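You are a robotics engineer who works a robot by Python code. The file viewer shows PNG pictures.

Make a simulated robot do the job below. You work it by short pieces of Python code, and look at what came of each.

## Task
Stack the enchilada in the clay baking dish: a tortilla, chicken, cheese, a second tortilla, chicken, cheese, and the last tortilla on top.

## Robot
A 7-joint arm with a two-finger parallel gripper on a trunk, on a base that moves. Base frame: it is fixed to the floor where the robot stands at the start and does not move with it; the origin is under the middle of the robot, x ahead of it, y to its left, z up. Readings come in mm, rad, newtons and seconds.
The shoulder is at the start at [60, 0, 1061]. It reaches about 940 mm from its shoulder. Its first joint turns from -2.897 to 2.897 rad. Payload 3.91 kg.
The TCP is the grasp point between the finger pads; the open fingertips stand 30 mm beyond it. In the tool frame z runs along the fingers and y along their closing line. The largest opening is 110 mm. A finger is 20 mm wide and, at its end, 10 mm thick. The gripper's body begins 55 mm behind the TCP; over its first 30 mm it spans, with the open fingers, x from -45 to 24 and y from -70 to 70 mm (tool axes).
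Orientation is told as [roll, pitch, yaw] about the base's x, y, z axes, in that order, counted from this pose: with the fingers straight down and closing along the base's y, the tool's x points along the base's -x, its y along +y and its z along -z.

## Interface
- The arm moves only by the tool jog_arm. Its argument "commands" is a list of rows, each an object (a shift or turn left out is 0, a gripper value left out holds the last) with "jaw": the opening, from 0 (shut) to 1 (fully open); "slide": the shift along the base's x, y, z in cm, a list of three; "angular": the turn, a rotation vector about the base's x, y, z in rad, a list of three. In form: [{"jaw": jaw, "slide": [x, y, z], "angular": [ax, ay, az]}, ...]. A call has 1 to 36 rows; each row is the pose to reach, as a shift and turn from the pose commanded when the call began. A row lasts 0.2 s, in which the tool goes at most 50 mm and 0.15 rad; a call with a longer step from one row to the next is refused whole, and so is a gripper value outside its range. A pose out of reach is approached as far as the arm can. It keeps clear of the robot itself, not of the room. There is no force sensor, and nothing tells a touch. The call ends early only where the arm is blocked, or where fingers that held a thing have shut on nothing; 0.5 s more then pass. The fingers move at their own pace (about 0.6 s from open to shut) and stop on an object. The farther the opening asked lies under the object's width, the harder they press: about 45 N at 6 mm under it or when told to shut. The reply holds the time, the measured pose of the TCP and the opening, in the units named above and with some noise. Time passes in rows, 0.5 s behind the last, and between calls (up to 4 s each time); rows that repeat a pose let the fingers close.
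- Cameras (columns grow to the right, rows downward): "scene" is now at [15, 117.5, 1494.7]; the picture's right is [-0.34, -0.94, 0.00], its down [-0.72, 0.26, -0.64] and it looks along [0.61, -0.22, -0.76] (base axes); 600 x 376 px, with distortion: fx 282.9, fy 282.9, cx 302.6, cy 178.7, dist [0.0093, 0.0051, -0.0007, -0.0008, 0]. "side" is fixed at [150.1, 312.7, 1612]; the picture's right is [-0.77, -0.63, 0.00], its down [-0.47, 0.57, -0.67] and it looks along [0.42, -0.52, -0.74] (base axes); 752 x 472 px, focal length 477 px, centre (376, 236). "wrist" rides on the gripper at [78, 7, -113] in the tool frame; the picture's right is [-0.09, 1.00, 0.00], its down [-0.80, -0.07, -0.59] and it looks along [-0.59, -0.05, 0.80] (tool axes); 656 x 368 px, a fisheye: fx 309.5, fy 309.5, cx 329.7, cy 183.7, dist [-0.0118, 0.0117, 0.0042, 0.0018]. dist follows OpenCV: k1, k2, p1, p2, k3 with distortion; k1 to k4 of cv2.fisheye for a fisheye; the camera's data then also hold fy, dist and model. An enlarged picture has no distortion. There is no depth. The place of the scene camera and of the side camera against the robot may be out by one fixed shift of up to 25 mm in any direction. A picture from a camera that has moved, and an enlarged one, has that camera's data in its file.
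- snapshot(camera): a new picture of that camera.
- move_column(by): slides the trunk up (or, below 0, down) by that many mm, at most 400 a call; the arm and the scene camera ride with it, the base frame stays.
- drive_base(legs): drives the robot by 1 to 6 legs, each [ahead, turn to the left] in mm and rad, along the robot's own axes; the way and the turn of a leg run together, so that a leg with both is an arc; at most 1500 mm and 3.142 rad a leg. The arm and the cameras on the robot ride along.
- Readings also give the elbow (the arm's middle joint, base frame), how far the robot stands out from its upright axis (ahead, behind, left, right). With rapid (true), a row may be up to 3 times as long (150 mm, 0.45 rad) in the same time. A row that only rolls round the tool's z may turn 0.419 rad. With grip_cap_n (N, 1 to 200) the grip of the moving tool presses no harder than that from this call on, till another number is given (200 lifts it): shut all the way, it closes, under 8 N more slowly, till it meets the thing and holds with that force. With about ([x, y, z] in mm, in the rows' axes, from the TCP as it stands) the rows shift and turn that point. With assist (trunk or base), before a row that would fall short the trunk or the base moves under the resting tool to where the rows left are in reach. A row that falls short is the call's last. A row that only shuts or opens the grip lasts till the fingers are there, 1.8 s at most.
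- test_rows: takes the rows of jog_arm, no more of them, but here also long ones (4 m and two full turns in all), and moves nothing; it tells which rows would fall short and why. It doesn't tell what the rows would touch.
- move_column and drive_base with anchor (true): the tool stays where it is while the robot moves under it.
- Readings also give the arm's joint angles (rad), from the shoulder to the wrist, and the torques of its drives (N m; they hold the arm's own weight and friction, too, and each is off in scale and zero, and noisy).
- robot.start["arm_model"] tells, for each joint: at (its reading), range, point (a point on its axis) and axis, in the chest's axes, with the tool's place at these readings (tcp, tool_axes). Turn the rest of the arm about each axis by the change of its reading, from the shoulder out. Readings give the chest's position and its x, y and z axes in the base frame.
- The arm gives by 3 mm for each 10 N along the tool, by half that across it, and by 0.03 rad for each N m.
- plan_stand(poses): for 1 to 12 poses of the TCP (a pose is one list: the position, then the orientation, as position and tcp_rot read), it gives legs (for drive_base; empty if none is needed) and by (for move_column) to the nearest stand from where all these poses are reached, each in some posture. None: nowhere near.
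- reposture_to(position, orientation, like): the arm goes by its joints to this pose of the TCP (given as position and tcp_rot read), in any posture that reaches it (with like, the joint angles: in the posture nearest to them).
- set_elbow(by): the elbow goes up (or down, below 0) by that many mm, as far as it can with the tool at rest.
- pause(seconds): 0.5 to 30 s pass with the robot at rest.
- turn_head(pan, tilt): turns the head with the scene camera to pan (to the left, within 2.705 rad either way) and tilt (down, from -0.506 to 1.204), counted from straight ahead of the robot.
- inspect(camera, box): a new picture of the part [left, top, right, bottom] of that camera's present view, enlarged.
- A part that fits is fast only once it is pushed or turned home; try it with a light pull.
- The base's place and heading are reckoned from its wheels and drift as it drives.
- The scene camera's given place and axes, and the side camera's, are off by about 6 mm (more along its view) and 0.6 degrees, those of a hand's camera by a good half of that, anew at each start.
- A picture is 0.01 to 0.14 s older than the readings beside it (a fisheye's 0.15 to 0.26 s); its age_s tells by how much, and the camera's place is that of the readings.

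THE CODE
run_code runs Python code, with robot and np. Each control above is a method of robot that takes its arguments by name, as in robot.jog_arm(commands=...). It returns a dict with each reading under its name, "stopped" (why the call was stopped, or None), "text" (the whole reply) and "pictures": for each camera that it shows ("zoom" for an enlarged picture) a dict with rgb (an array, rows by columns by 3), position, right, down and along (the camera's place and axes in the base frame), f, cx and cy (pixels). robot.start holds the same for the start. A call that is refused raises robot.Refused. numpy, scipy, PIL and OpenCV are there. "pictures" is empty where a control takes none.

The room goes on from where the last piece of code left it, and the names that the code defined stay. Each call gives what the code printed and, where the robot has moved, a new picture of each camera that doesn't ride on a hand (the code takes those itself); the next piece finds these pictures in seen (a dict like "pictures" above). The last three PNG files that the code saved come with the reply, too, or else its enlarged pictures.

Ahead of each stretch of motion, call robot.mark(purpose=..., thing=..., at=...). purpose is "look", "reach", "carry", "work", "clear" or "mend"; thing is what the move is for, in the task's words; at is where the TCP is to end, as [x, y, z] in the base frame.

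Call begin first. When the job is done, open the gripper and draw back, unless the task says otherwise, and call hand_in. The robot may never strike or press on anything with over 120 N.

Request:
begin()

```text
The code runs in /workdir/runs/start0.
clock: 0.0
position: [271.7, -225.1, 1094.0]
tcp_rot: [0.001, 0.0, 0.001]
gripper_width: 110.2
joint angles: [0.445, -0.14, -0.34, 2.232, -0.054, 1.042, -0.756]
joint torques: [-0.05, -5.57, 0.77, -7.43, 0.0, 0.1, -0.04]
elbow: [36.0, -5.9, 1441.3]
trunk travel left (down, up): [-506.0, 104.0]
robot x, y, heading: [0.2, -2.7, 0.001]
stands out: [328.0, 250.0, 258.0, 296.0]
chest position: [0.4, 0.1, 1060.8]
chest axes: [[1.0, 0.0, 0.0], [0.0, 1.0, 0.0], [0.0, 0.0, 1.0]]
head pan, tilt: [-0.342, 0.871]
at 0 s; pictures: scene, side
```

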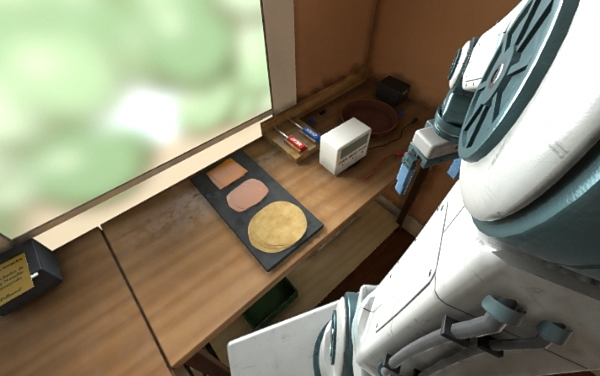

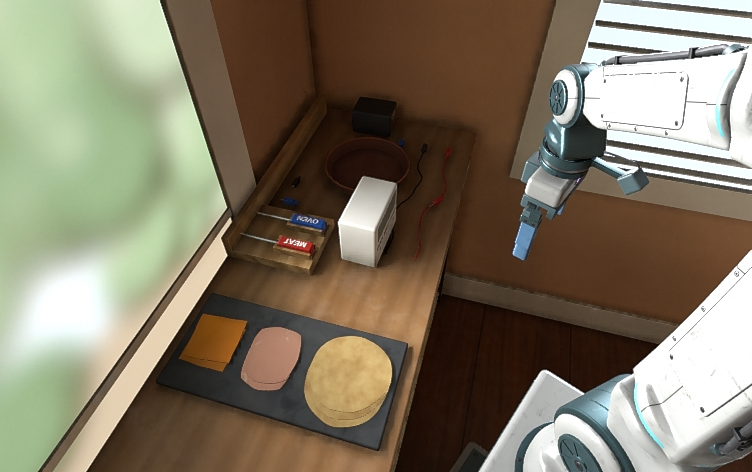

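```python
print(robot.start.keys())
print(robot.start['arm_model'])
for k,v in robot.start['pictures'].items():
    print(k,{a:b for a,b in v.items() if a!='rgb'})
from PIL import Image
def save(p,name):
    Image.fromarray(np.asarray(p['rgb']).astype(np.uint8)).save(name)
z1=robot.inspect(camera='side',box=[150,280,420,460])['pictures']['zoom']; save(z1,'a.png')
z2=robot.inspect(camera='side',box=[290,90,480,280])['pictures']['zoom']; save(z2,'b.png')
z3=robot.inspect(camera='scene',box=[185,140,335,280])['pictures']['zoom']; save(z3,'c.png')
print({a:b for a,b in z1.items() if a!='rgb'}, z1['rgb'].shape)
```

```text
dict_keys(['stopped', 'text', 'clock', 'position', 'tcp_rot', 'gripper_width', 'joint angles', 'joint torques', 'elbow', 'trunk travel left (down, up)', 'robot x, y, heading', 'stands out', 'chest position', 'chest axes', 'head pan, tilt', 'pictures', 'arm_model'])
{'at': [0.44576, -0.14015, -0.34121, 2.23193, -0.05411, 1.04249, -0.75643], 'range': [[-2.86234, 2.86234], [-1.46608, 2.05949], [-2.56563, 2.56563], [0.03491, 2.56563], [-2.86234, 2.86234], [-2.00713, 2.00713], [-3.00197, 3.00197]], 'point': [[60.0, 0.0, -159.9], [60.0, 0.0, 0.1], [45.6, 6.8, 112.9], [38.5, -3.8, 381.3], [121.3, -84.7, 357.5], [270.7, -225.8, 237.5], [270.7, -225.8, 167.5]], 'axis': [[0.0, 0.0, -1.0], [0.4311, 0.9023, 0.0], [-0.1261, 0.0602, 0.9902], [0.7052, 0.7075, 0.0468], [0.6281, -0.5928, -0.5041], [0.6864, 0.7272, 0.0001], [0.0, 0.0, -1.0]], 'slides': [False, False, False, False, False, False, False], 'tcp': [270.8, -225.8, 32.5], 'tool_axes': [[-1.0, 0.0001, 0.0], [0.0001, 1.0, 0.0], [0.0, 0.0, -1.0]]}
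scene {'position': array([  15. ,  117.5, 1494.7]), 'right': array([-0.3353, -0.9421,  0.    ]), 'down': array([-0.7202,  0.2563, -0.6447]), 'along': array([ 0.6074, -0.2162, -0.7644]), 'f': 282.9, 'cx': 302.6, 'cy': 178.7, 'fy': 282.9, 'dist': array([ 0.0093,  0.0051, -0.0007, -0.0008,  0.    ]), 'model': 'radial', 'age_s': 0.032}
wrist {'position': array([ 192.1, -217.5, 1206. ]), 'right': array([ 8.860e-02,  9.961e-01, -3.000e-04]), 'down': array([ 0.8008, -0.071 ,  0.5946]), 'along': array([ 0.5923, -0.0529, -0.804 ]), 'f': 309.5, 'cx': 329.7, 'cy': 183.7, 'fy': 309.5, 'dist': array([-0.0118,  0.0117,  0.0042,  0.0018]), 'model': 'fisheye', 'age_s': 0.222}
side {'position': array([ 150.1,  312.7, 1612. ]), 'right': array([-0.7748, -0.6322,  0.    ]), 'down': array([-0.4681,  0.5737, -0.6721]), 'along': array([ 0.4249, -0.5208, -0.7404]), 'f': 476.6, 'cx': 376.0, 'cy': 236.0, 'age_s': 0.084}
{'position': array([ 150.1,  312.7, 1612. ]), 'right': array([-0.7748, -0.6322,  0.    ]), 'down': array([-0.4681,  0.5737, -0.6721]), 'along': array([ 0.4249, -0.5208, -0.7404]), 'f': 1249.7, 'cx': 614.6, 'cy': -115.4, 'age_s': 0.084} (472, 752, 3)
at 0 s; pictures: a.png, b.png, c.png
```

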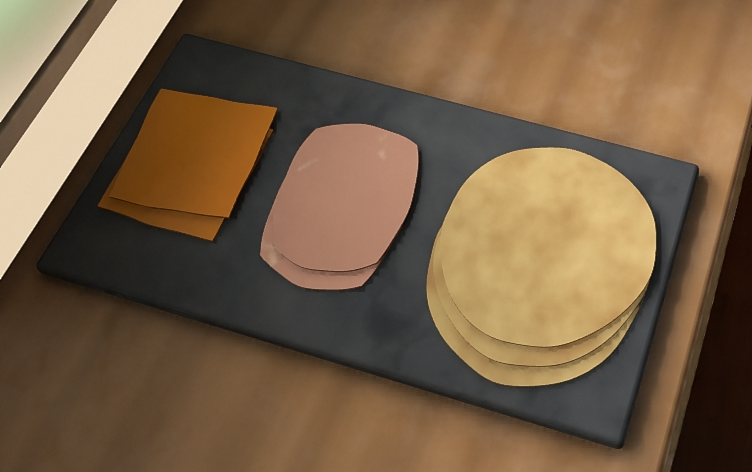

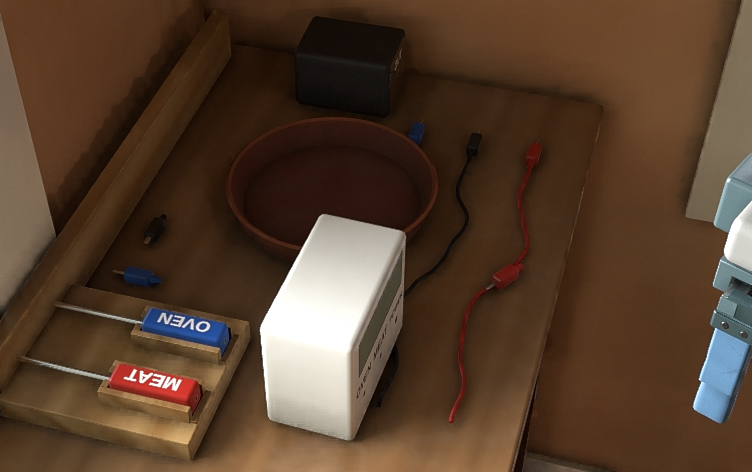

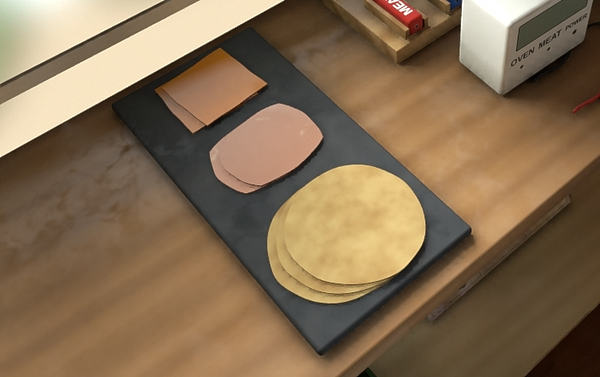

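```python
zs={}
zs['s_t']=robot.inspect(camera='side',box=[290,325,415,435])['pictures']['zoom']; save(zs['s_t'],'a.png')
zs['c_t']=robot.inspect(camera='scene',box=[235,193,325,260])['pictures']['zoom']; save(zs['c_t'],'b.png')
w=robot.snapshot(camera='wrist')['pictures']['wrist']; save(w,'c.png')
```

```text
at 0 s; pictures: a.png, b.png, c.png
```

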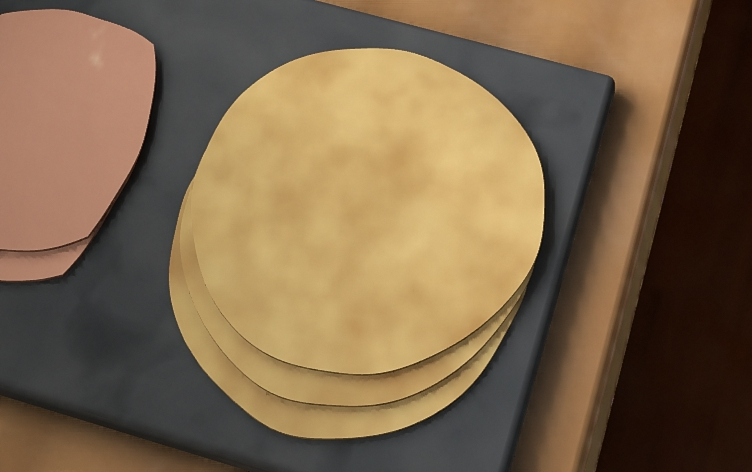

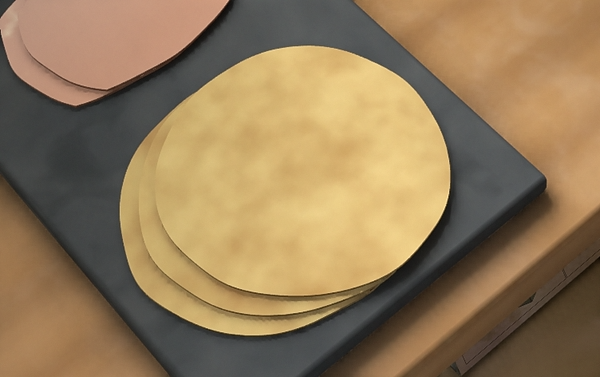

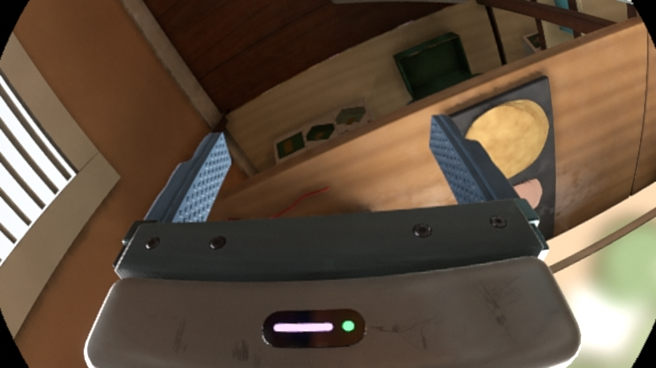

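```python
zs['s_c']=robot.inspect(camera='side',box=[175,305,310,400])['pictures']['zoom']; save(zs['s_c'],'a.png')
zs['c_c']=robot.inspect(camera='scene',box=[195,150,285,217])['pictures']['zoom']; save(zs['c_c'],'b.png')
zs['c_d']=robot.inspect(camera='scene',box=[300,65,440,180])['pictures']['zoom']; save(zs['c_d'],'c.png')
```

```text
at 0 s; pictures: a.png, b.png, c.png
```

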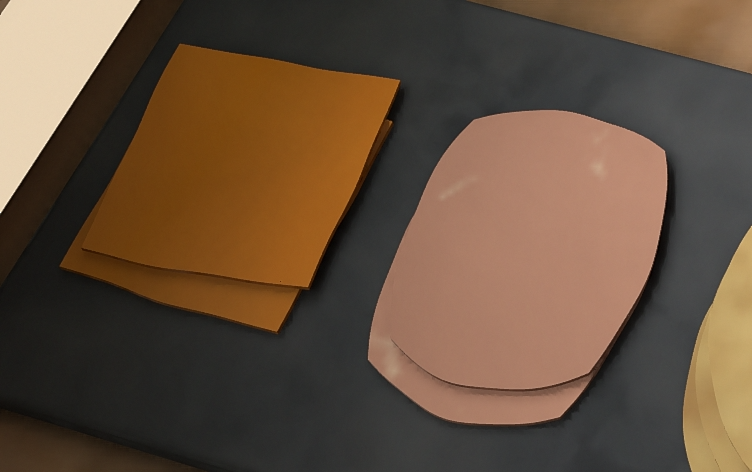

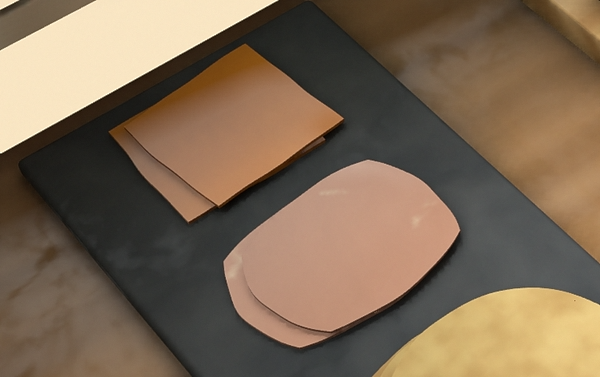

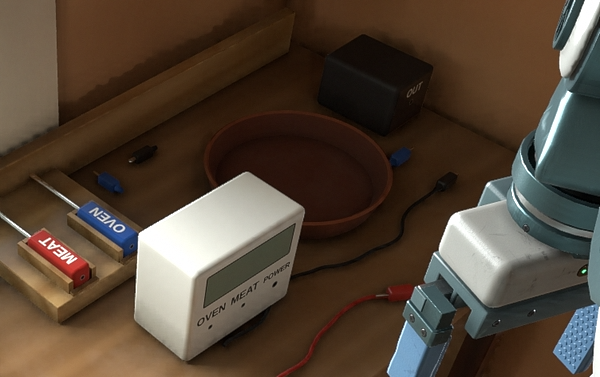

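```python
import cv2
np.set_printoptions(precision=1,suppress=True)
def ray(p,u,v):
    fx=p['f'];fy=p.get('fy',fx)
    K=np.array([[fx,0,p['cx']],[0,fy,p['cy']],[0,0,1.]])
    pt=np.array([[[u,v]]],float)
    if p.get('model')=='fisheye':
        x,y=cv2.fisheye.undistortPoints(pt,K,np.array(p['dist'],float))[0,0]
    elif 'dist' in p and p['dist'] is not None:
        x,y=cv2.undistortPoints(pt,K,np.array(p['dist'],float))[0,0]
    else:
        x,y=(u-p['cx'])/fx,(v-p['cy'])/fy
    d=x*np.array(p['right'])+y*np.array(p['down'])+np.array(p['along'])
    return np.array(p['position'],float),d/np.linalg.norm(d)
def proj(p,P):
    P=np.atleast_2d(np.array(P,float))-np.array(p['position'])
    R=np.array([p['right'],p['down'],p['along']])
    c=P@R.T
    fx=p['f'];fy=p.get('fy',fx)
    K=np.array([[fx,0,p['cx']],[0,fy,p['cy']],[0,0,1.]])
    if p.get('model')=='fisheye':
        o=cv2.fisheye.projectPoints(c[None],np.zeros(3),np.zeros(3),K,np.array(p['dist'],float))[0][0]
    else:
        o=cv2.projectPoints(c,np.zeros(3),np.zeros(3),K,np.array(p.get('dist',np.zeros(5)),float))[0][:,0]
    return o
def tri(*obs):
    A=np.zeros((3,3));b=np.zeros(3);rs=[]
    for p,u,v in obs:
        o,d=ray(p,u,v);M=np.eye(3)-np.outer(d,d);A+=M;b+=M@o;rs.append((o,d))
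    X=np.linalg.solve(A,b)
    return X,[round(float(np.linalg.norm(np.cross(X-o,d))),1) for o,d in rs]
def onz(p,u,v,z):
    o,d=ray(p,u,v);return o+d*(z-o[2])/d[2]
print('board',tri((z1,698,166),(z3,471,229)))
print('board',tri((z1,622,442),(z3,320,349)))
print('board',tri((z1,38,265),(z3,111,103)))
print('board',tri((z1,185,34),(z3,249,27)))
print('board',tri((zs['s_t'],613,78),(zs['c_t'],546,179)))
s,c=zs['s_c'],zs['c_c']
for n,a,b in [('ch1',(180,44),(247,44)),('ch2',(400,80),(344,119)),('ch3',(310,288),(217,205)),('ch4',(82,248),(124,126)),('lo3',(277,331),(188,221)),('lo4',(60,266),(108,131)),('lo2',(391,121),(325,139)),
  ('ck',(474,120),(367,160)),('ck',(665,151),(460,231)),('ck',(589,374),(332,331)),('cklo',(562,417),(301,347)),('cklo',(368,359),(223,262))]:
    print(n,tri((s,*a),(c,*b)))
d=zs['c_d']
for n,a,b in [('white',(322,214),(247,171)),('white',(405,231),(304,208)),('whitebot',(351,440),(186,361)),('whitebot',(269,419),(135,319)),('red plug',(507,275),(400,293)),('black plug',(474,143),(446,182)),('blue',(416,131),(401,157)),('blue2',(140,277),(110,183)),('blackbox',(314,16),(362,34)),('blackbox',(405,30),(433,66))]:
    print(n,tri((z2,*a),(d,*b)))
```

```text
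board (array([394.1, -83.7, 790. ]), [4.0, 4.0])
board (array([314. , 104.3, 800.7]), [1.5, 1.5])
board (array([714. , 265.7, 777. ]), [1.7, 1.7])
board (array([794.8,  76.1, 774.5]), [3.7, 3.7])
board (array([394.5, -84. , 790.2]), [3.6, 3.6])
ch1 (array([768.8, 119.9, 773. ]), [2.8, 2.8])
ch2 (array([679.6,  75.8, 779.9]), [3.3, 3.3])
ch3 (array([630.8, 159.3, 788.2]), [2.4, 2.4])
ch4 (array([718.1, 202.3, 779. ]), [2.2, 2.2])
lo3 (array([630.3, 177.2, 781.7]), [2.4, 2.4])
lo4 (array([719.6, 212.1, 776.8]), [2.3, 2.3])
lo2 (array([668.8,  90.1, 778.4]), [3.0, 3.0])
ck (array([640. ,  70.4, 783.5]), [3.2, 3.2])
ck (array([569.4,  32.8, 785.6]), [3.4, 3.4])
ck (array([524.5, 116.1, 787.3]), [2.2, 2.2])
cklo (array([520. , 133.8, 787.2]), [2.2, 2.2])
cklo (array([594.6, 163.2, 782.1]), [2.7, 2.7])
white (array([ 702.8, -317.2,  888. ]), [4.6, 4.6])
white (array([ 624.6, -341.4,  893.4]), [5.2, 5.2])
whitebot (array([ 572.1, -200.4,  769.9]), [4.3, 4.3])
whitebot (array([ 648.4, -174.2,  766.1]), [4.1, 4.1])
red plug (array([ 581.2, -461.6,  775. ]), [6.0, 6.0])
black plug (array([ 745.7, -637.4,  758.4]), [6.0, 6.0])
blue (array([ 815.2, -617.4,  753.5]), [6.6, 6.6])
blue2 (array([ 883.9, -235.3,  758.9]), [4.5, 4.5])
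blackbox (array([1000.9, -651.4,  819.8]), [5.7, 5.7])
blackbox (array([ 890.9, -690.8,  825.5]), [5.1, 5.1])
at 0 s; pictures: none, as the robot has not moved
```

```python
zs['w_b']=robot.inspect(camera='wrist',box=[430,55,580,240])['pictures']['zoom']; save(zs['w_b'],'a.png')
zs['s_g']=robot.inspect(camera='side',box=[480,160,620,270])['pictures']['zoom']; save(zs['s_g'],'b.png')
zs['c_g']=robot.inspect(camera='scene',box=[380,120,480,200])['pictures']['zoom']; save(zs['c_g'],'c.png')
print({a:b for a,b in zs['w_b'].items() if a!='rgb'})
print(robot.plan_stand(poses=[[700,140,800,0,0,0.4],[430,40,800,0,0,0.4],[820,-480,800,0,0,0.0],[820,-480,1000,0,0,0.0]]))
```

```text
{'position': array([ 192.1, -217.5, 1206. ]), 'right': array([ 0.1,  1. , -0. ]), 'down': array([ 0.8, -0.1,  0.6]), 'along': array([ 0.6, -0.1, -0.8]), 'f': 794.5, 'cx': -258.9, 'cy': 465.2, 'age_s': 0.222}
{'stopped': None, 'text': 'legs: [[0.0, -1.107], [335.4, 0.0], [0.0, 1.368]]\nby: 0.0', 'legs': [[0.0, -1.107], [335.4, 0.0], [0.0, 1.368]], 'by': 0.0, 'pictures': {}}
at 0 s; pictures: scene, side, a.png, b.png, c.png
```

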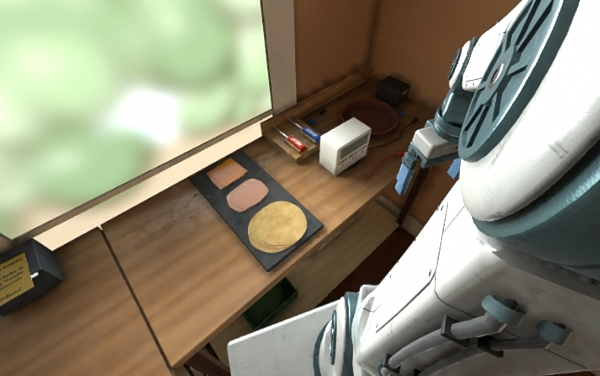

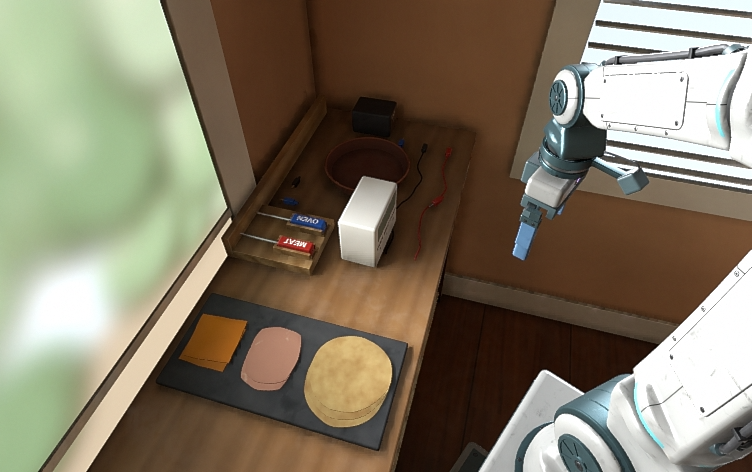

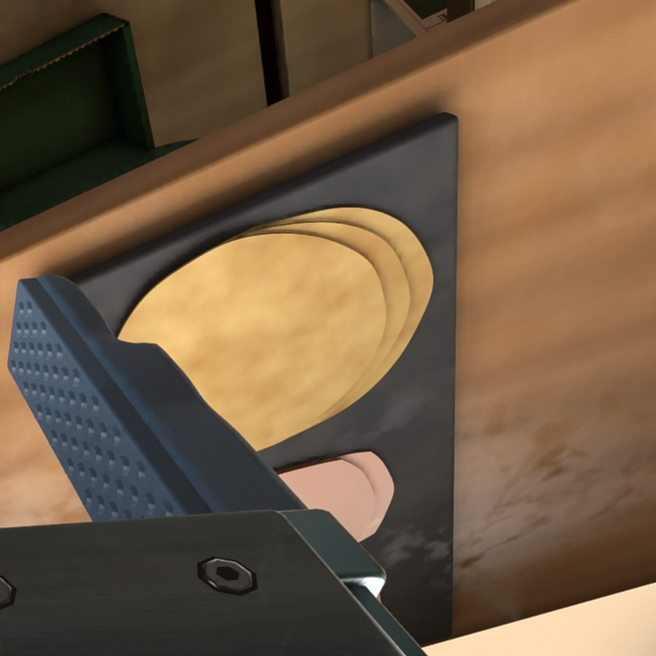

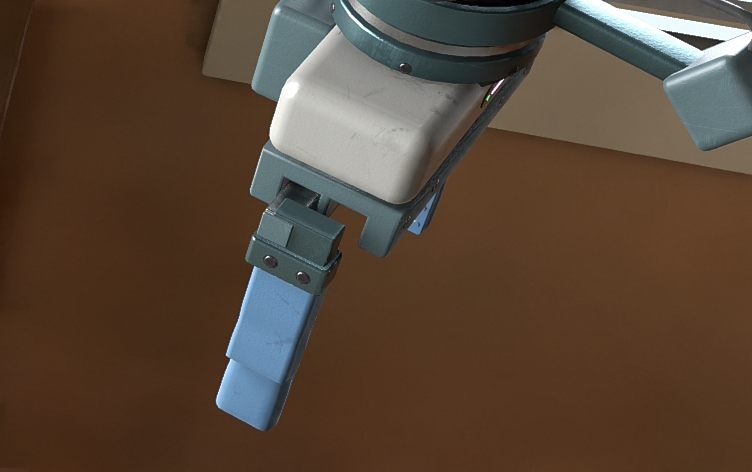

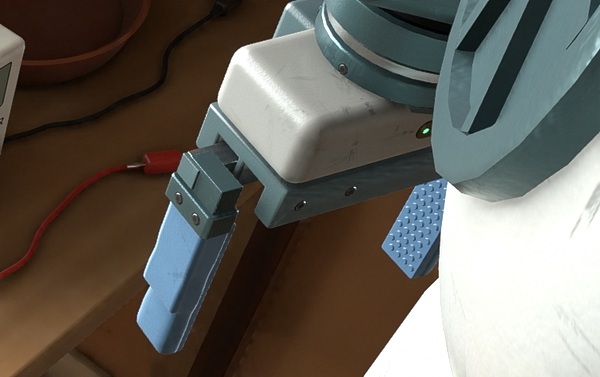

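```python
from scipy.spatial.transform import Rotation as Rot
from scipy.optimize import least_squares
def corr(p,x):
    # x: 3 shift (camera axes, mm), 3 rot (camera axes, rad)
    q=dict(p);R=np.array([p['right'],p['down'],p['along']],float).T
    U,_,Vt=np.linalg.svd(R);R=U@Vt
    q['position']=np.array(p['position'])+R@x[:3]
    R2=R@Rot.from_rotvec(x[3:6]).as_matrix()
    q['right'],q['down'],q['along']=R2.T
    return q
s,c,d=zs['s_c'],zs['c_c'],zs['c_d'];wb=zs['w_b']
pts=[ # name, obs, plane id
('b1',[('s',zs['s_t'],613,78),('c',zs['c_t'],546,179)],'B'),
('b2',[('s',z1,622,442),('c',z3,320,349),('w',wb,457,119)],'B'),
('b3',[('s',z1,38,265),('c',z3,111,103)],'B'),
('b4',[('s',z1,185,34),('c',z3,249,27)],'B'),
('ch1',[('s',s,180,44),('c',c,247,44)],None),
('ch2',[('s',s,400,80),('c',c,344,119)],None),
('ch3',[('s',s,310,288),('c',c,217,205)],None),
('ch4',[('s',s,82,248),('c',c,124,126)],None),
('lo3',[('s',s,277,331),('c',c,188,221)],None),
('lo4',[('s',s,60,266),('c',c,108,131)],None),
('lo2',[('s',s,391,121),('c',c,325,139)],None),
('ck1',[('s',s,474,120),('c',c,367,160)],None),
('ck2',[('s',s,665,151),('c',c,460,231)],None),
('ck3',[('s',s,589,374),('c',c,332,331),('w',wb,344,459)],None),
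('ckl3',[('s',s,562,417),('c',c,301,347),('w',wb,372,451)],None),
('ckl4',[('s',s,368,359),('c',c,223,262),('w',wb,377,531)],None),
('w1',[('s',z2,322,214),('c',d,247,171)],'W'),
('w2',[('s',z2,405,231),('c',d,304,208)],'W'),
('wb1',[('s',z2,351,440),('c',d,186,361)],'T'),
('wb2',[('s',z2,269,419),('c',d,135,319)],'T'),
('rp',[('s',z2,507,275),('c',d,400,293)],None),
('bp',[('s',z2,474,143),('c',d,446,182)],'P'),
('bl',[('s',z2,416,131),('c',d,401,157)],'P'),
('bl2',[('s',z2,140,277),('c',d,110,183)],'P'),
('scr1',[('s',zs['s_g'],270,261),('c',zs['c_g'],179,199)],None),
('scr2',[('s',zs['s_g'],303,277),('c',zs['c_g'],196.5,220)],None),
('scr3',[('s',zs['s_g'],405,68.5),('c',zs['c_g'],343,70)],None),
]
known=[([281.2,-160.3,1064],[('s',zs['s_g'],216,405),('c',zs['c_g'],135,321)]),
([261.2,-160.3,1064],[('s',zs['s_g'],266,433),('c',zs['c_g'],163,356)]),
([281.2,-280.5,1064],[('c',zs['c_g'],382,249),('w',w,231,161)]),
([261.2,-280.5,1064],[('c',zs['c_g'],411,279),('w',w,224,132)]),
([281.2,-170.3,1064],[('w',wb,8,364)]),
([261.2,-170.3,1064],[('w',wb,19,279)])]
ci={'s':0,'c':1,'w':2}
X0=np.array([tri(*[o[1:] for o in ob])[0] for n,ob,pl in pts])
pl_ids=['B','W','T','P']
Rs=np.array([s['right'],s['down'],s['along']]);Rc=np.array([c['right'],c['down'],c['along']])
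def res(v):
    cam=v[:18].reshape(3,6);sh=v[18:21];pz=v[21:25];X=v[25:].reshape(-1,3);r=[]
    r+=list((cam[0,:3]-Rs@sh)/[4,4,7]);r+=list((cam[1,:3]-Rc@sh)/[4,4,7]);r+=list(cam[2,:3]/2.5);r+=list(sh/12)
    r+=list(cam[0,3:]/.007);r+=list(cam[1,3:]/.007);r+=list(cam[2,3:]/.004)
    def e(P,ob,sig):
        for k,p,u,vv in ob:
            q=corr(p,cam[ci[k]]);dd=np.linalg.norm(P-q['position'])
            r.extend((proj(q,P)[0]-[u,vv])/p['f']*dd/sig)
    for (n,ob,pl),P in zip(pts,X):
        e(P,ob,0.4 if n[:2] in('ch','lo','ck','sc') else 1.2)
        if pl:r.append((P[2]-pz[pl_ids.index(pl)])/(0.3 if pl=='B' else 2))
    for P,ob in known:e(np.array(P,float),ob,1.2)
    return np.array(r)
v0=np.r_[np.zeros(21),785,890,770,770,X0.ravel()]
sol=least_squares(res,v0,x_scale='jac')
cam=sol.x[:18].reshape(3,6).copy()
np.set_printoptions(precision=4)
print(cam,sol.x[18:25],sol.cost)
np.set_printoptions(precision=1)
for (n,_,_),P in zip(pts,sol.x[25:].reshape(-1,3)):print(n,P)
J=sol.jac;cov=np.linalg.inv(J.T@J);print(np.sqrt(np.diag(cov))[18:31])
```

```text
[[-2.2536  6.4517 13.399  -0.0023  0.0013  0.004 ]
 [-3.3458  0.133   3.1291  0.0061 -0.0052 -0.0017]
 [ 0.3075  3.5461  0.7674  0.0017 -0.0003 -0.0009]] [  3.2795   1.2468  -7.1946 810.3863 918.4958 798.5244 800.7162] 13.94564853257351
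b1 [389.2 -70.5 810.4]
b2 [315.  109.3 810.4]
b3 [687.9 265.9 810.4]
b4 [762.4  86.3 810.4]
ch1 [736.5 127.9 810.5]
ch2 [655.2  85.6 812.9]
ch3 [609.9 164.7 819.3]
ch4 [689.7 205.8 814.8]
lo3 [609.3 181.8 813.3]
lo4 [691.  215.  812.9]
lo2 [645.2  99.1 811. ]
ck1 [618.7  80.1 814.6]
ck2 [553.6  43.6 813.1]
ck3 [510.9 123.3 814.7]
ckl3 [507.8 139.9 812.7]
ckl4 [576.1 168.4 812.1]
w1 [ 673.6 -285.1  918.3]
w2 [ 603.3 -311.5  918.7]
wb1 [ 555.6 -178.8  798.5]
wb2 [ 626.1 -152.1  798.5]
rp [ 561.  -423.7  808. ]
bp [ 709.9 -581.3  800.9]
bl [ 771.4 -558.5  800.5]
bl2 [ 841.2 -205.3  800.8]
scr1 [ 277.1 -153.6 1142.4]
scr2 [ 266.1 -153.8 1142.3]
scr3 [ 267.5 -192.2 1199.8]
[4.4 4.4 5.4 3.6 5.  6.  7.4 2.1 1.8 3.7 1.6 2.7 3.6]
at 0 s; pictures: none, as the robot has not moved
```

```python
S=lambda p:corr(p,cam[0]);C=lambda p:corr(p,cam[1]);W=lambda p:corr(p,cam[2])
rim_s=[(226,188),(235,160),(270,130),(335,117),(400,133),(430,160),(438,187),(428,215),(245,222),(290,248)]
rim_c=[(204,158),(215,135),(245,117),(285,110),(340,120),(378,145),(392,178),(380,205),(350,220),(315,226)]
def rr(v):
    return [np.linalg.norm(onz(S(z2),u,vv,v[2])[:2]-v[:2])-v[3] for u,vv in rim_s]+[np.linalg.norm(onz(C(d),u,vv,v[2])[:2]-v[:2])-v[3] for u,vv in rim_c]
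so=least_squares(rr,[780,-420,840,100]);print(so.x,so.fun)
sd=robot.start['pictures']['side'];sc=robot.start['pictures']['scene']
for u,v in [(475,130),(440,280),(400,465)]:print('edge',onz(S(sd),u,v,798))
for u,v in [(170,365),(330,232),(395,178)]:print('edge',onz(C(sc),u,v,798))
print('base corner',tri((S(sd),545,370),(C(sc),228,343)))
print('wall',onz(S(sd),450,297,0),onz(S(sd),660,342,0))
a=robot.inspect(camera='side',box=[400,260,752,472])['pictures']['zoom']
def bright(p,g=0.5):
    return {'rgb':(255*(p['rgb']/255.)**g)}
save(bright(a),'a.png')
b=robot.inspect(camera='scene',box=[150,170,450,376])['pictures']['zoom'];save(bright(b),'b.png')
e=robot.inspect(camera='scene',box=[0,230,80,320])['pictures']['zoom'];save(bright(e,0.7),'c.png')
```

```text
[ 764.8 -407.   831.2  107.4] [ 0.4 -1.   0.1 -0.9 -2.1 -2.  -0.5  1.3 -1.3  1.3 -0.2 -0.9 -0.5  2.2
  2.6  0.7 -0.2  1.2 -0.5  0.4]
edge [ 646.7 -739.9  798. ]
edge [ 428.5 -237.6  798. ]
edge [274.7 104.5 798. ]
edge [193.  349.5 798. ]
edge [368.8 -81.6 798. ]
edge [ 481.3 -356.5  798. ]
base corner (array([ 115. ,  139.9, 1293.3]), [47.6, 47.6])
wall [ 622.6 -739.    -0. ] [ -103.2 -1062.4     0. ]
at 0 s; pictures: a.png, b.png, c.png
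```

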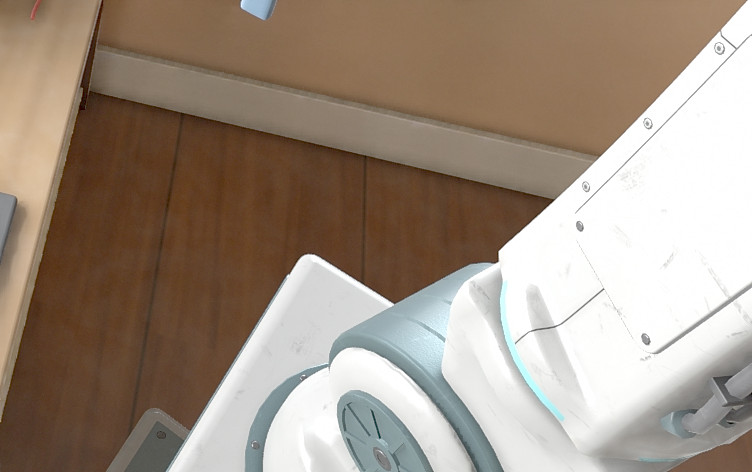

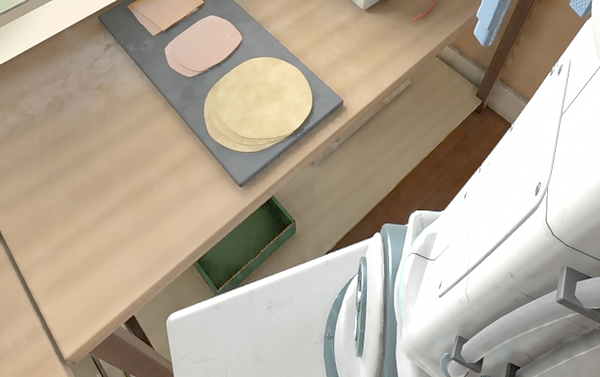

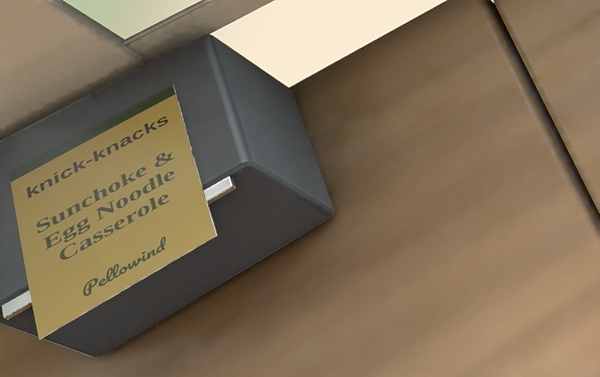

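```python
for z in (50,100,150,200,250,300,350):
    print(z,'basecorner',onz(S(a),152,408,z),onz(S(a),108,470,z),onz(S(a),190,432,z))
n=np.array([np.cos(.396),np.sin(.396),0]);t=np.array([-n[1],n[0],0])
for z in (100,150,200,250,300):
    P=[onz(C(b),u,v,z) for u,v in [(480,107),(330,250)]];print(z,'shelf',P,[round(p@n) for p in P],[round(p@t) for p in P])
P=onz(C(b),480,112,0);print('leg foot',P,P@n,P@t)
for z in (860,880,900): print('plate',onz(C(b),168,315,z),onz(S(a),305,254,z))
for ps in ([[700,110,840,0,0,0.4],[430,0,840,0,0,0.4],[785,-450,835,0,0,0.4],[785,-450,1080,0,0,0.4]],):
    print(robot.plan_stand(poses=ps)['text'])
save(bright(robot.inspect(camera='side',box=[430,420,510,472])['pictures']['zoom']),'a.png')
wl=robot.inspect(camera='wrist',box=[150,0,420,180])['pictures']['zoom'];save(bright(wl),'b.png')
```

```text
50 basecorner [ 253.9 -283.4   50. ] [ 257.6 -170.9   50. ] [ 193.3 -288.9   50. ]
100 basecorner [ 250.7 -264.2  100. ] [ 254.3 -155.3  100. ] [ 192.1 -269.6  100. ]
150 basecorner [ 247.5 -245.   150. ] [ 251.  -139.7  150. ] [ 190.8 -250.2  150. ]
200 basecorner [ 244.2 -225.8  200. ] [ 247.6 -124.2  200. ] [ 189.6 -230.8  200. ]
250 basecorner [ 241.  -206.6  250. ] [ 244.3 -108.6  250. ] [ 188.3 -211.4  250. ]
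300 basecorner [ 237.8 -187.4  300. ] [241. -93. 300.] [ 187.  -192.1  300. ]
350 basecorner [ 234.6 -168.2  350. ] [237.6 -77.5 350. ] [ 185.8 -172.7  350. ]
100 shelf [array([ 615.3, -655.7,  100. ]), array([379.7, -72. , 100. ])] [315, 323] [-842, -213]
150 shelf [array([ 593.9, -627.8,  150. ]), array([366.7, -65.1, 150. ])] [306, 313] [-808, -201]
200 shelf [array([ 572.4, -600. ,  200. ]), array([353.7, -58.2, 200. ])] [297, 304] [-774, -190]
250 shelf [array([ 551. , -572.1,  250. ]), array([340.7, -51.3, 250. ])] [288, 295] [-740, -179]
300 shelf [array([ 529.5, -544.3,  300. ]), array([327.7, -44.4, 300. ])] [279, 285] [-706, -167]
leg foot [ 642.  -701.4    0. ] 321.79025041916515 -894.7367975249796
plate [178.1 220.9 860. ] [ 170.3 -147.3  860. ]
plate [173.  217.7 880. ] [ 169.9 -134.9  880. ]
plate [168.  214.5 900. ] [ 169.5 -122.4  900. ]
legs: [[0.0, -1.107], [335.4, 0.0], [0.0, 1.368]]
by: 0.0
at 0 s; pictures: scene, side, a.png, b.png
```

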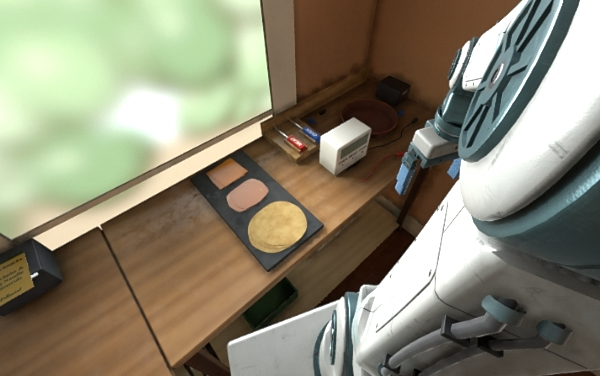

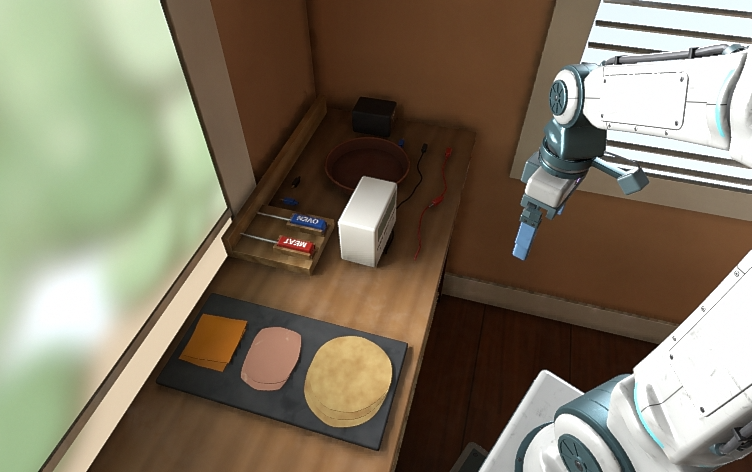

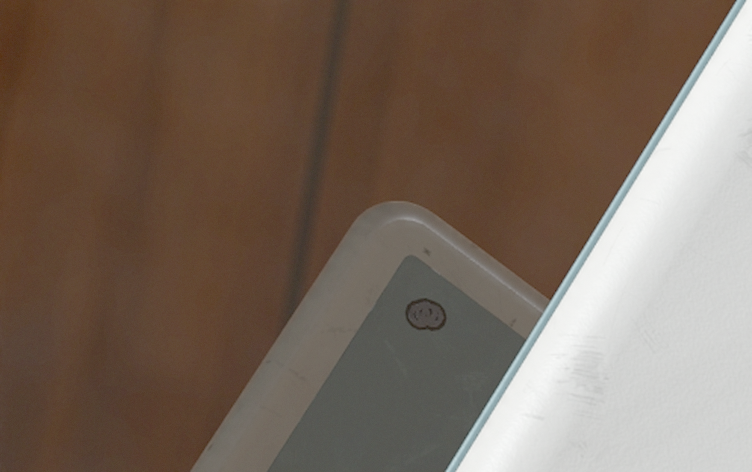

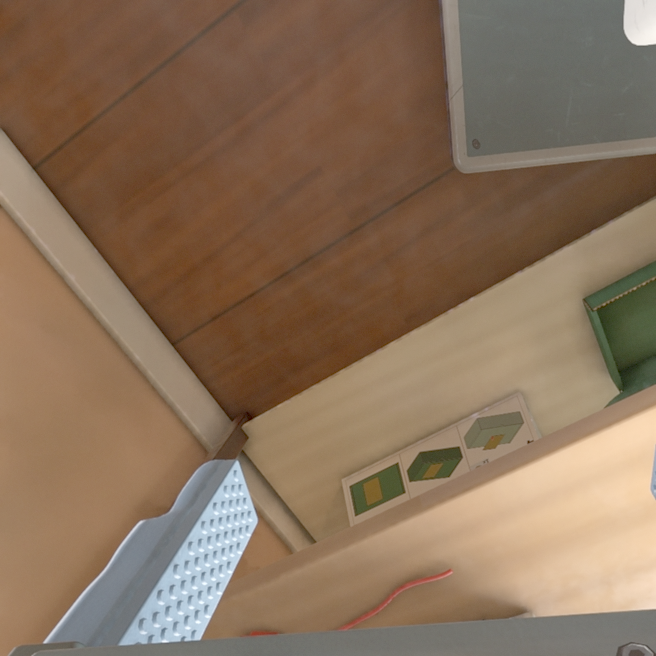

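```python
print('corner',tri((S(a),148,409),(W(wl),458,171)))
print('screw',tri((S(a),161,435),(W(wl),476,144)))
print('shelf corner',tri((C(b),481,104),(W(wl),243,423)))
for z in (20,50,100,150):
    P=[onz(W(wl),u,v,z) for u,v in [(250,421),(650,199)]]+[onz(C(b),u,v,z) for u,v in [(480,107),(330,250)]];print(z,[round(p@n) for p in P])
wr=robot.inspect(camera='wrist',box=[320,0,560,110])['pictures']['zoom'];save(bright(wr),'b.png')
```

```text
corner (array([ 245.8, -214.9,  217. ]), [0.8, 0.8])
screw (array([ 215.6, -188.6,  241. ]), [0.3, 0.3])
shelf corner (array([ 653.1, -700.6,   35.2]), [1.3, 1.3])
20 [340, 341, 329, 337]
50 [334, 335, 324, 332]
100 [324, 325, 315, 323]
150 [313, 315, 306, 313]
at 0 s; pictures: b.png
```

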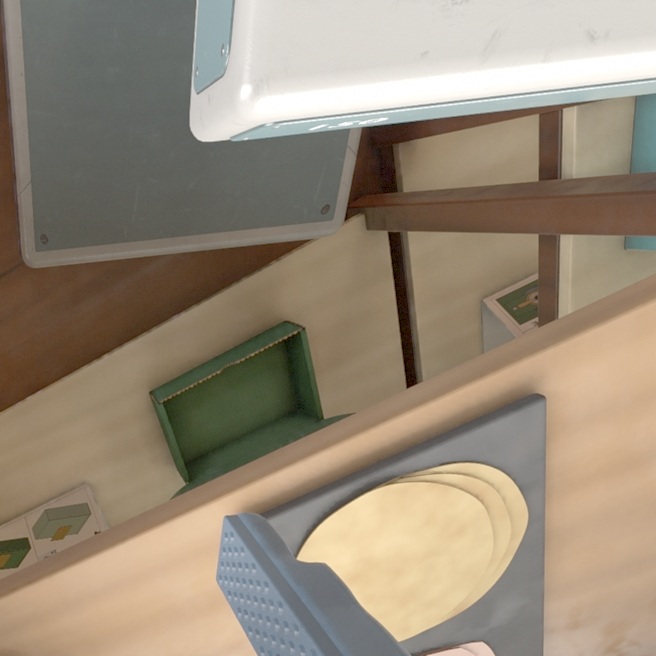

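```python
def simlegs(legs):
    x,y,h=0.2,-2.7,0.001;mx=-1e9;mp=-1e9
    for L,T in legs:
        for i in range(100):
            h+=T/200;x+=L/100*np.cos(h);y+=L/100*np.sin(h);h+=T/200
            R=np.array([[np.cos(h),-np.sin(h)],[np.sin(h),np.cos(h)]])
            mx=max(mx,max((np.array([x,y])+R@cc)@n[:2] for cc in [(250,222),(250,-222),(-250,222),(-250,-222)]))
            mp=max(mp,max((np.array([x,y])+R@cc)@n[:2] for cc in [(172,258),(172,-140),(-170,258)]))
    return (x,y,h),np.array([x,y])@n[:2],np.array([x,y])@t[:2],mx,mp
for legs in ([[-70,-1.15],[250,0],[90,1.545]],[[-75,-1.15],[265,0],[90,1.545]],[[-80,-1.14],[270,0],[90,1.535]]):
    print(simlegs(legs))
print(onz(W(wr),360,215,30)@n,onz(W(wr),360,215,30)@t, onz(W(wr),338,232,230))
```

```text
((np.float64(122.57158389105571), np.float64(-224.73511716824083), 0.39599999999999774), np.float64(26.398627846451145), np.float64(-254.62281616934806), np.float64(325.2437617967511), np.float64(289.9909442073363))
((np.float64(124.74145333520121), np.float64(-235.85260405481245), 0.39599999999999774), np.float64(24.112214649369793), np.float64(-265.7169210349936), np.float64(322.95734859966973), np.float64(287.704531010255))
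((np.float64(125.25816376577217), np.float64(-236.6683053713058), 0.39599999999999613), np.float64(24.274296250073384), np.float64(-266.66880751010666), np.float64(322.9164624389179), np.float64(287.58280843470624))
342.2767509161182 212.9862557782697 [243.5 210.7 230. ]
at 0 s; pictures: none, as the robot has not moved
```

```python
for legs in ([[-110,-1.15],[310,0],[90,1.545]],[[-110,-1.17],[300,0],[110,1.565]],[[-120,-1.15],[320,0],[100,1.545]]):
    print(np.array(simlegs(legs)[0]),np.array(simlegs(legs)[1:]))
```

```text
[ 115.4 -258.9    0.4] [   6.6 -283.4  316.1  272.5]
[ 122.7 -258.9    0.4] [  13.3 -286.2  316.2  273. ]
[ 119.9 -266.2    0.4] [   7.9 -291.9  315.6  269.9]
at 0 s; pictures: none, as the robot has not moved
```

```python
robot.mark(purpose='reach',thing='tortilla',at=[458,-364,1094])
r=robot.drive_base(legs=[[-110,-1.17],[305,0],[110,1.565]])
print(r['text'])
```

```text
clock: 8.9
position: [456.2, -350.7, 1092.9]
tcp_rot: [-0.002, 0.0, 0.425]
gripper_width: 110.2
joint angles: [0.445, -0.14, -0.342, 2.232, -0.054, 1.042, -0.757]
joint torques: [0.07, -6.09, 0.63, -7.16, 0.04, 0.1, -0.06]
elbow: [152.5, -243.8, 1444.5]
trunk travel left (down, up): [-506.0, 104.0]
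robot x, y, heading: [116.1, -256.1, 0.427]
stands out: [328.0, 256.0, 258.0, 296.0]
chest position: [116.9, -257.6, 1060.1]
chest axes: [[0.9111, 0.4122, 0.0003], [-0.4122, 0.9111, 0.0], [-0.0003, -0.0001, 1.0]]
head pan, tilt: [-0.342, 0.871]
at 9 s; pictures: scene, side
```

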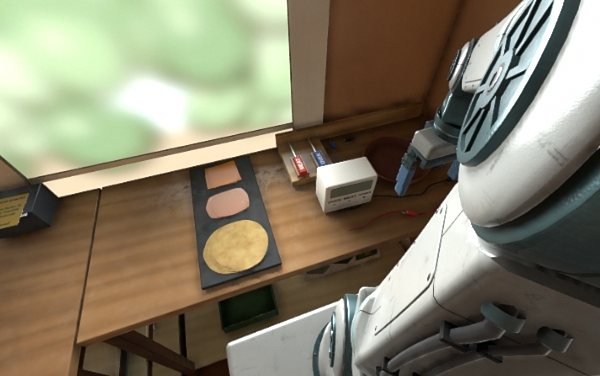

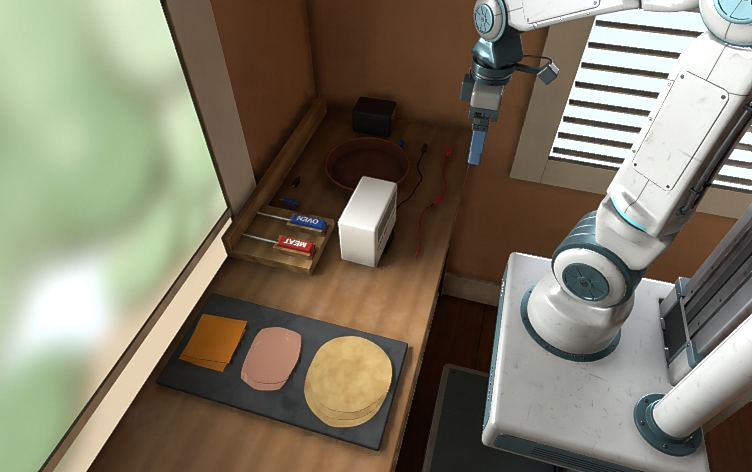

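```python
zs['c2_c']=robot.inspect(camera='scene',box=[180,150,280,222])['pictures']['zoom']; save(zs['c2_c'],'a.png')
zs['c2_t']=robot.inspect(camera='scene',box=[185,212,295,295])['pictures']['zoom']; save(zs['c2_t'],'b.png')
zs['c2_d']=robot.inspect(camera='scene',box=[305,125,445,225])['pictures']['zoom']; save(bright(zs['c2_d'],.7),'c.png')
zs['s2_g']=robot.inspect(camera='side',box=[420,90,540,170])['pictures']['zoom']
```

```text
at 9 s; pictures: a.png, b.png, c.png
```

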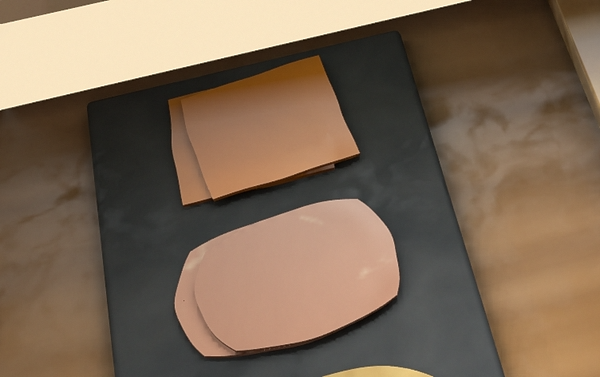

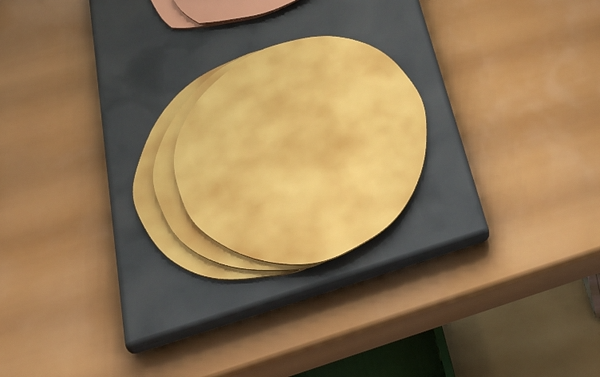

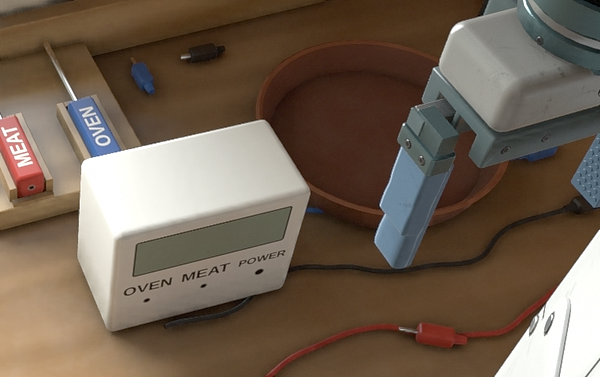

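```python
save(zs['s2_g'],'a.png')
w2=robot.snapshot(camera='wrist')['pictures']['wrist'];save(w2,'b.png')
zs['w2_b']=robot.inspect(camera='wrist',box=[420,50,580,210])['pictures']['zoom']; save(zs['w2_b'],'c.png')
```

```text
at 9 s; pictures: a.png, b.png, c.png
```

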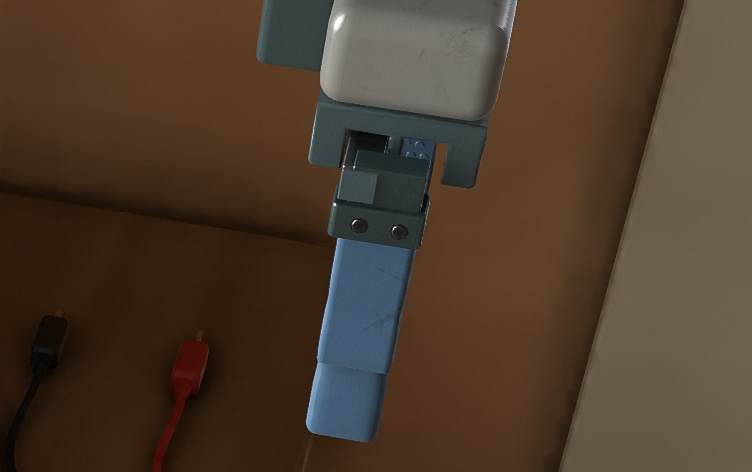

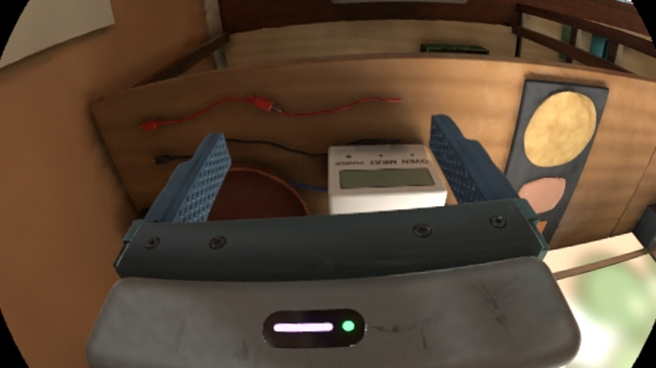

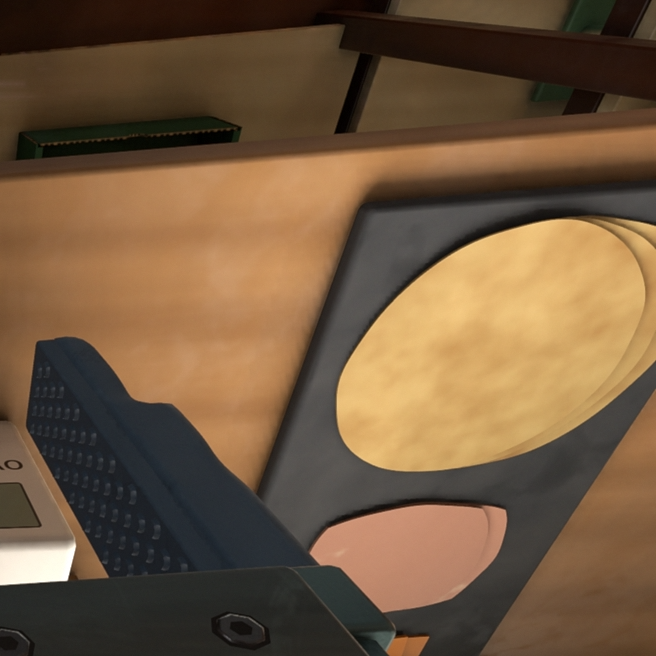

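```python
def old2new(p,T):
    q=dict(p);R=Rot.from_rotvec([0,0,T[2]]).as_matrix();c0=np.array([116,-256,0.])
    q['position']=R@(np.array(p['position'])-c0)+c0+[T[0],T[1],0]
    for k in('right','down','along'):q[k]=R@p[k]
    return q
c2,t2,d2,wb2=zs['c2_c'],zs['c2_t'],zs['c2_d'],zs['w2_b']
add={'b1':[('C',t2,488,232),('W',wb2,361,208)],'b2':[('C',t2,126,346)],'b3':[('C',c2,87,103)],'b4':[('C',c2,399,31)],
'ch1':[('C',c2,319,55)],'ch2':[('C',c2,359,153)],'ch3':[('C',c2,213,198)],'ch4':[('C',c2,180,98)],'lo3':[('C',c2,183,205),('W',wb2,429,636)],'lo4':[('C',c2,168,99)],'lo2':[('C',c2,335,166)],
'ck1':[('C',c2,357,199)],'ck2':[('C',c2,397,293),('W',wb2,327,527)],'ck3':[('C',c2,237,350),('W',wb2,481,505)],'ckl3':[('C',c2,204,356),('W',wb2,506,509)],'ckl4':[('C',c2,190,251)],
'w1':[('C',d2,265,119)],'w2':[('C',d2,310,191)],'wb1':[('C',d2,109,331)],'rp':[('C',d2,438,336)],'bl2':[('C',d2,142,78)]}
pts2=[(n_,ob+add.get(n_,[]),pl) for n_,ob,pl in pts]
def Rtool(rot):return Rot.from_euler('xyz',rot).as_matrix()@np.diag([-1,1,-1.])
Rn=Rtool([0,0,0.425]);Pn=np.array([456.4,-351.4,1092.9])
known2=[(Pn+Rn@[-10,65,30],[('s',zs['s2_g'],306,433),('C',d2,372,243)]),(Pn+Rn@[10,65,30],[('s',zs['s2_g'],374,443),('C',d2,394,270)])]
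def res(v):
    cam=v[:18].reshape(3,6);sh=v[18:21];pz=v[21:25];T=v[25:28];X=v[28:].reshape(-1,3);r=[]
    r+=list((cam[0,:3]-Rs@sh)/[4,4,7]);r+=list((cam[1,:3]-Rc@sh)/[4,4,7]);r+=list(cam[2,:3]/2.5);r+=list(sh/12)
    r+=list(cam[0,3:]/.007);r+=list(cam[1,3:]/.007);r+=list(cam[2,3:]/.004)
    def e(P,ob,sig,raw=False):
        for k,p,u,vv in ob:
            q=corr(p,cam[ci[k.lower()]])
            if k.islower() and not raw:q=old2new(q,T)
            dd=np.linalg.norm(P-q['position'])
            r.extend((proj(q,P)[0]-[u,vv])/p['f']*dd/sig)
    for (n_,ob,pl),P in zip(pts2,X):
        e(P,ob,0.45 if n_[:2] in('ch','lo','ck','sc') else 1.5)
        if pl:r.append((P[2]-pz[pl_ids.index(pl)])/(0.3 if pl=='B' else 2))
    for P,ob in known:e(np.array(P,float),ob,1.5,True)
    for P,ob in known2:e(np.array(P,float),ob,1.5)
    return np.array(r)
sol2=least_squares(res,np.r_[sol.x[:25],0,0,0,sol.x[25:]],x_scale='jac')
cam=sol2.x[:18].reshape(3,6).copy();T=sol2.x[25:28].copy()
np.set_printoptions(precision=4)
print(cam,sol2.x[18:28],sol2.cost,len(sol2.fun))
np.set_printoptions(precision=1)
for (n_,_,_),P in zip(pts2,sol2.x[28:].reshape(-1,3)):print(n_,P)
J=sol2.jac;cov=np.linalg.inv(J.T@J);print(np.sqrt(np.diag(cov))[18:34])
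S=lambda p:old2new(corr(p,cam[0]),T)
```

```text
[[-2.7352  3.6851 22.9417 -0.0058  0.0067  0.0066]
 [ 1.2218 -0.9831 10.46    0.0051 -0.0073  0.0022]
 [-0.8365  4.3571  0.6239  0.0047  0.0054  0.0014]] [  7.4834  -4.35   -11.5256 814.9826 921.8546 808.7246 812.674   -0.5042
   2.3973   0.0223] 71.65854677049852 228
b1 [382.6 -64.5 814.8]
b2 [304.7 114.4 815.1]
b3 [669.9 274.4 815. ]
b4 [746.7  97.8 815. ]
ch1 [714.5 139.7 822.1]
ch2 [637.4  96.5 822.3]
ch3 [595.3 172.5 824.2]
ch4 [669.5 214.7 824.3]
lo3 [592.9 189.7 820.6]
lo4 [671.4 223.7 821.2]
lo2 [628.2 109.3 819.7]
ck1 [603.2  90.  822.2]
ck2 [540.9  53.1 820.2]
ck3 [496.9 130.5 821.4]
ckl3 [493.3 147.  820.6]
ckl4 [559.1 175.9 820.9]
w1 [ 665.2 -268.7  921.7]
w2 [ 596.5 -296.   922. ]
wb1 [ 543.8 -163.4  808.8]
wb2 [ 612.8 -136.4  808.6]
rp [ 557.9 -408.7  810.9]
bp [ 699.7 -550.9  812.9]
bl [ 759.  -527.4  812.6]
bl2 [ 821.5 -183.2  812.6]
scr1 [ 274.5 -149.3 1140.8]
scr2 [ 263.6 -149.7 1140.8]
scr3 [ 265.9 -188.  1197.3]
[4.  4.4 5.1 2.8 3.4 4.5 4.8 1.6 1.5 0.  1.4 2.3 2.8 1.9 3.6 2.8]
at 9 s; pictures: none, as the robot has not moved
```

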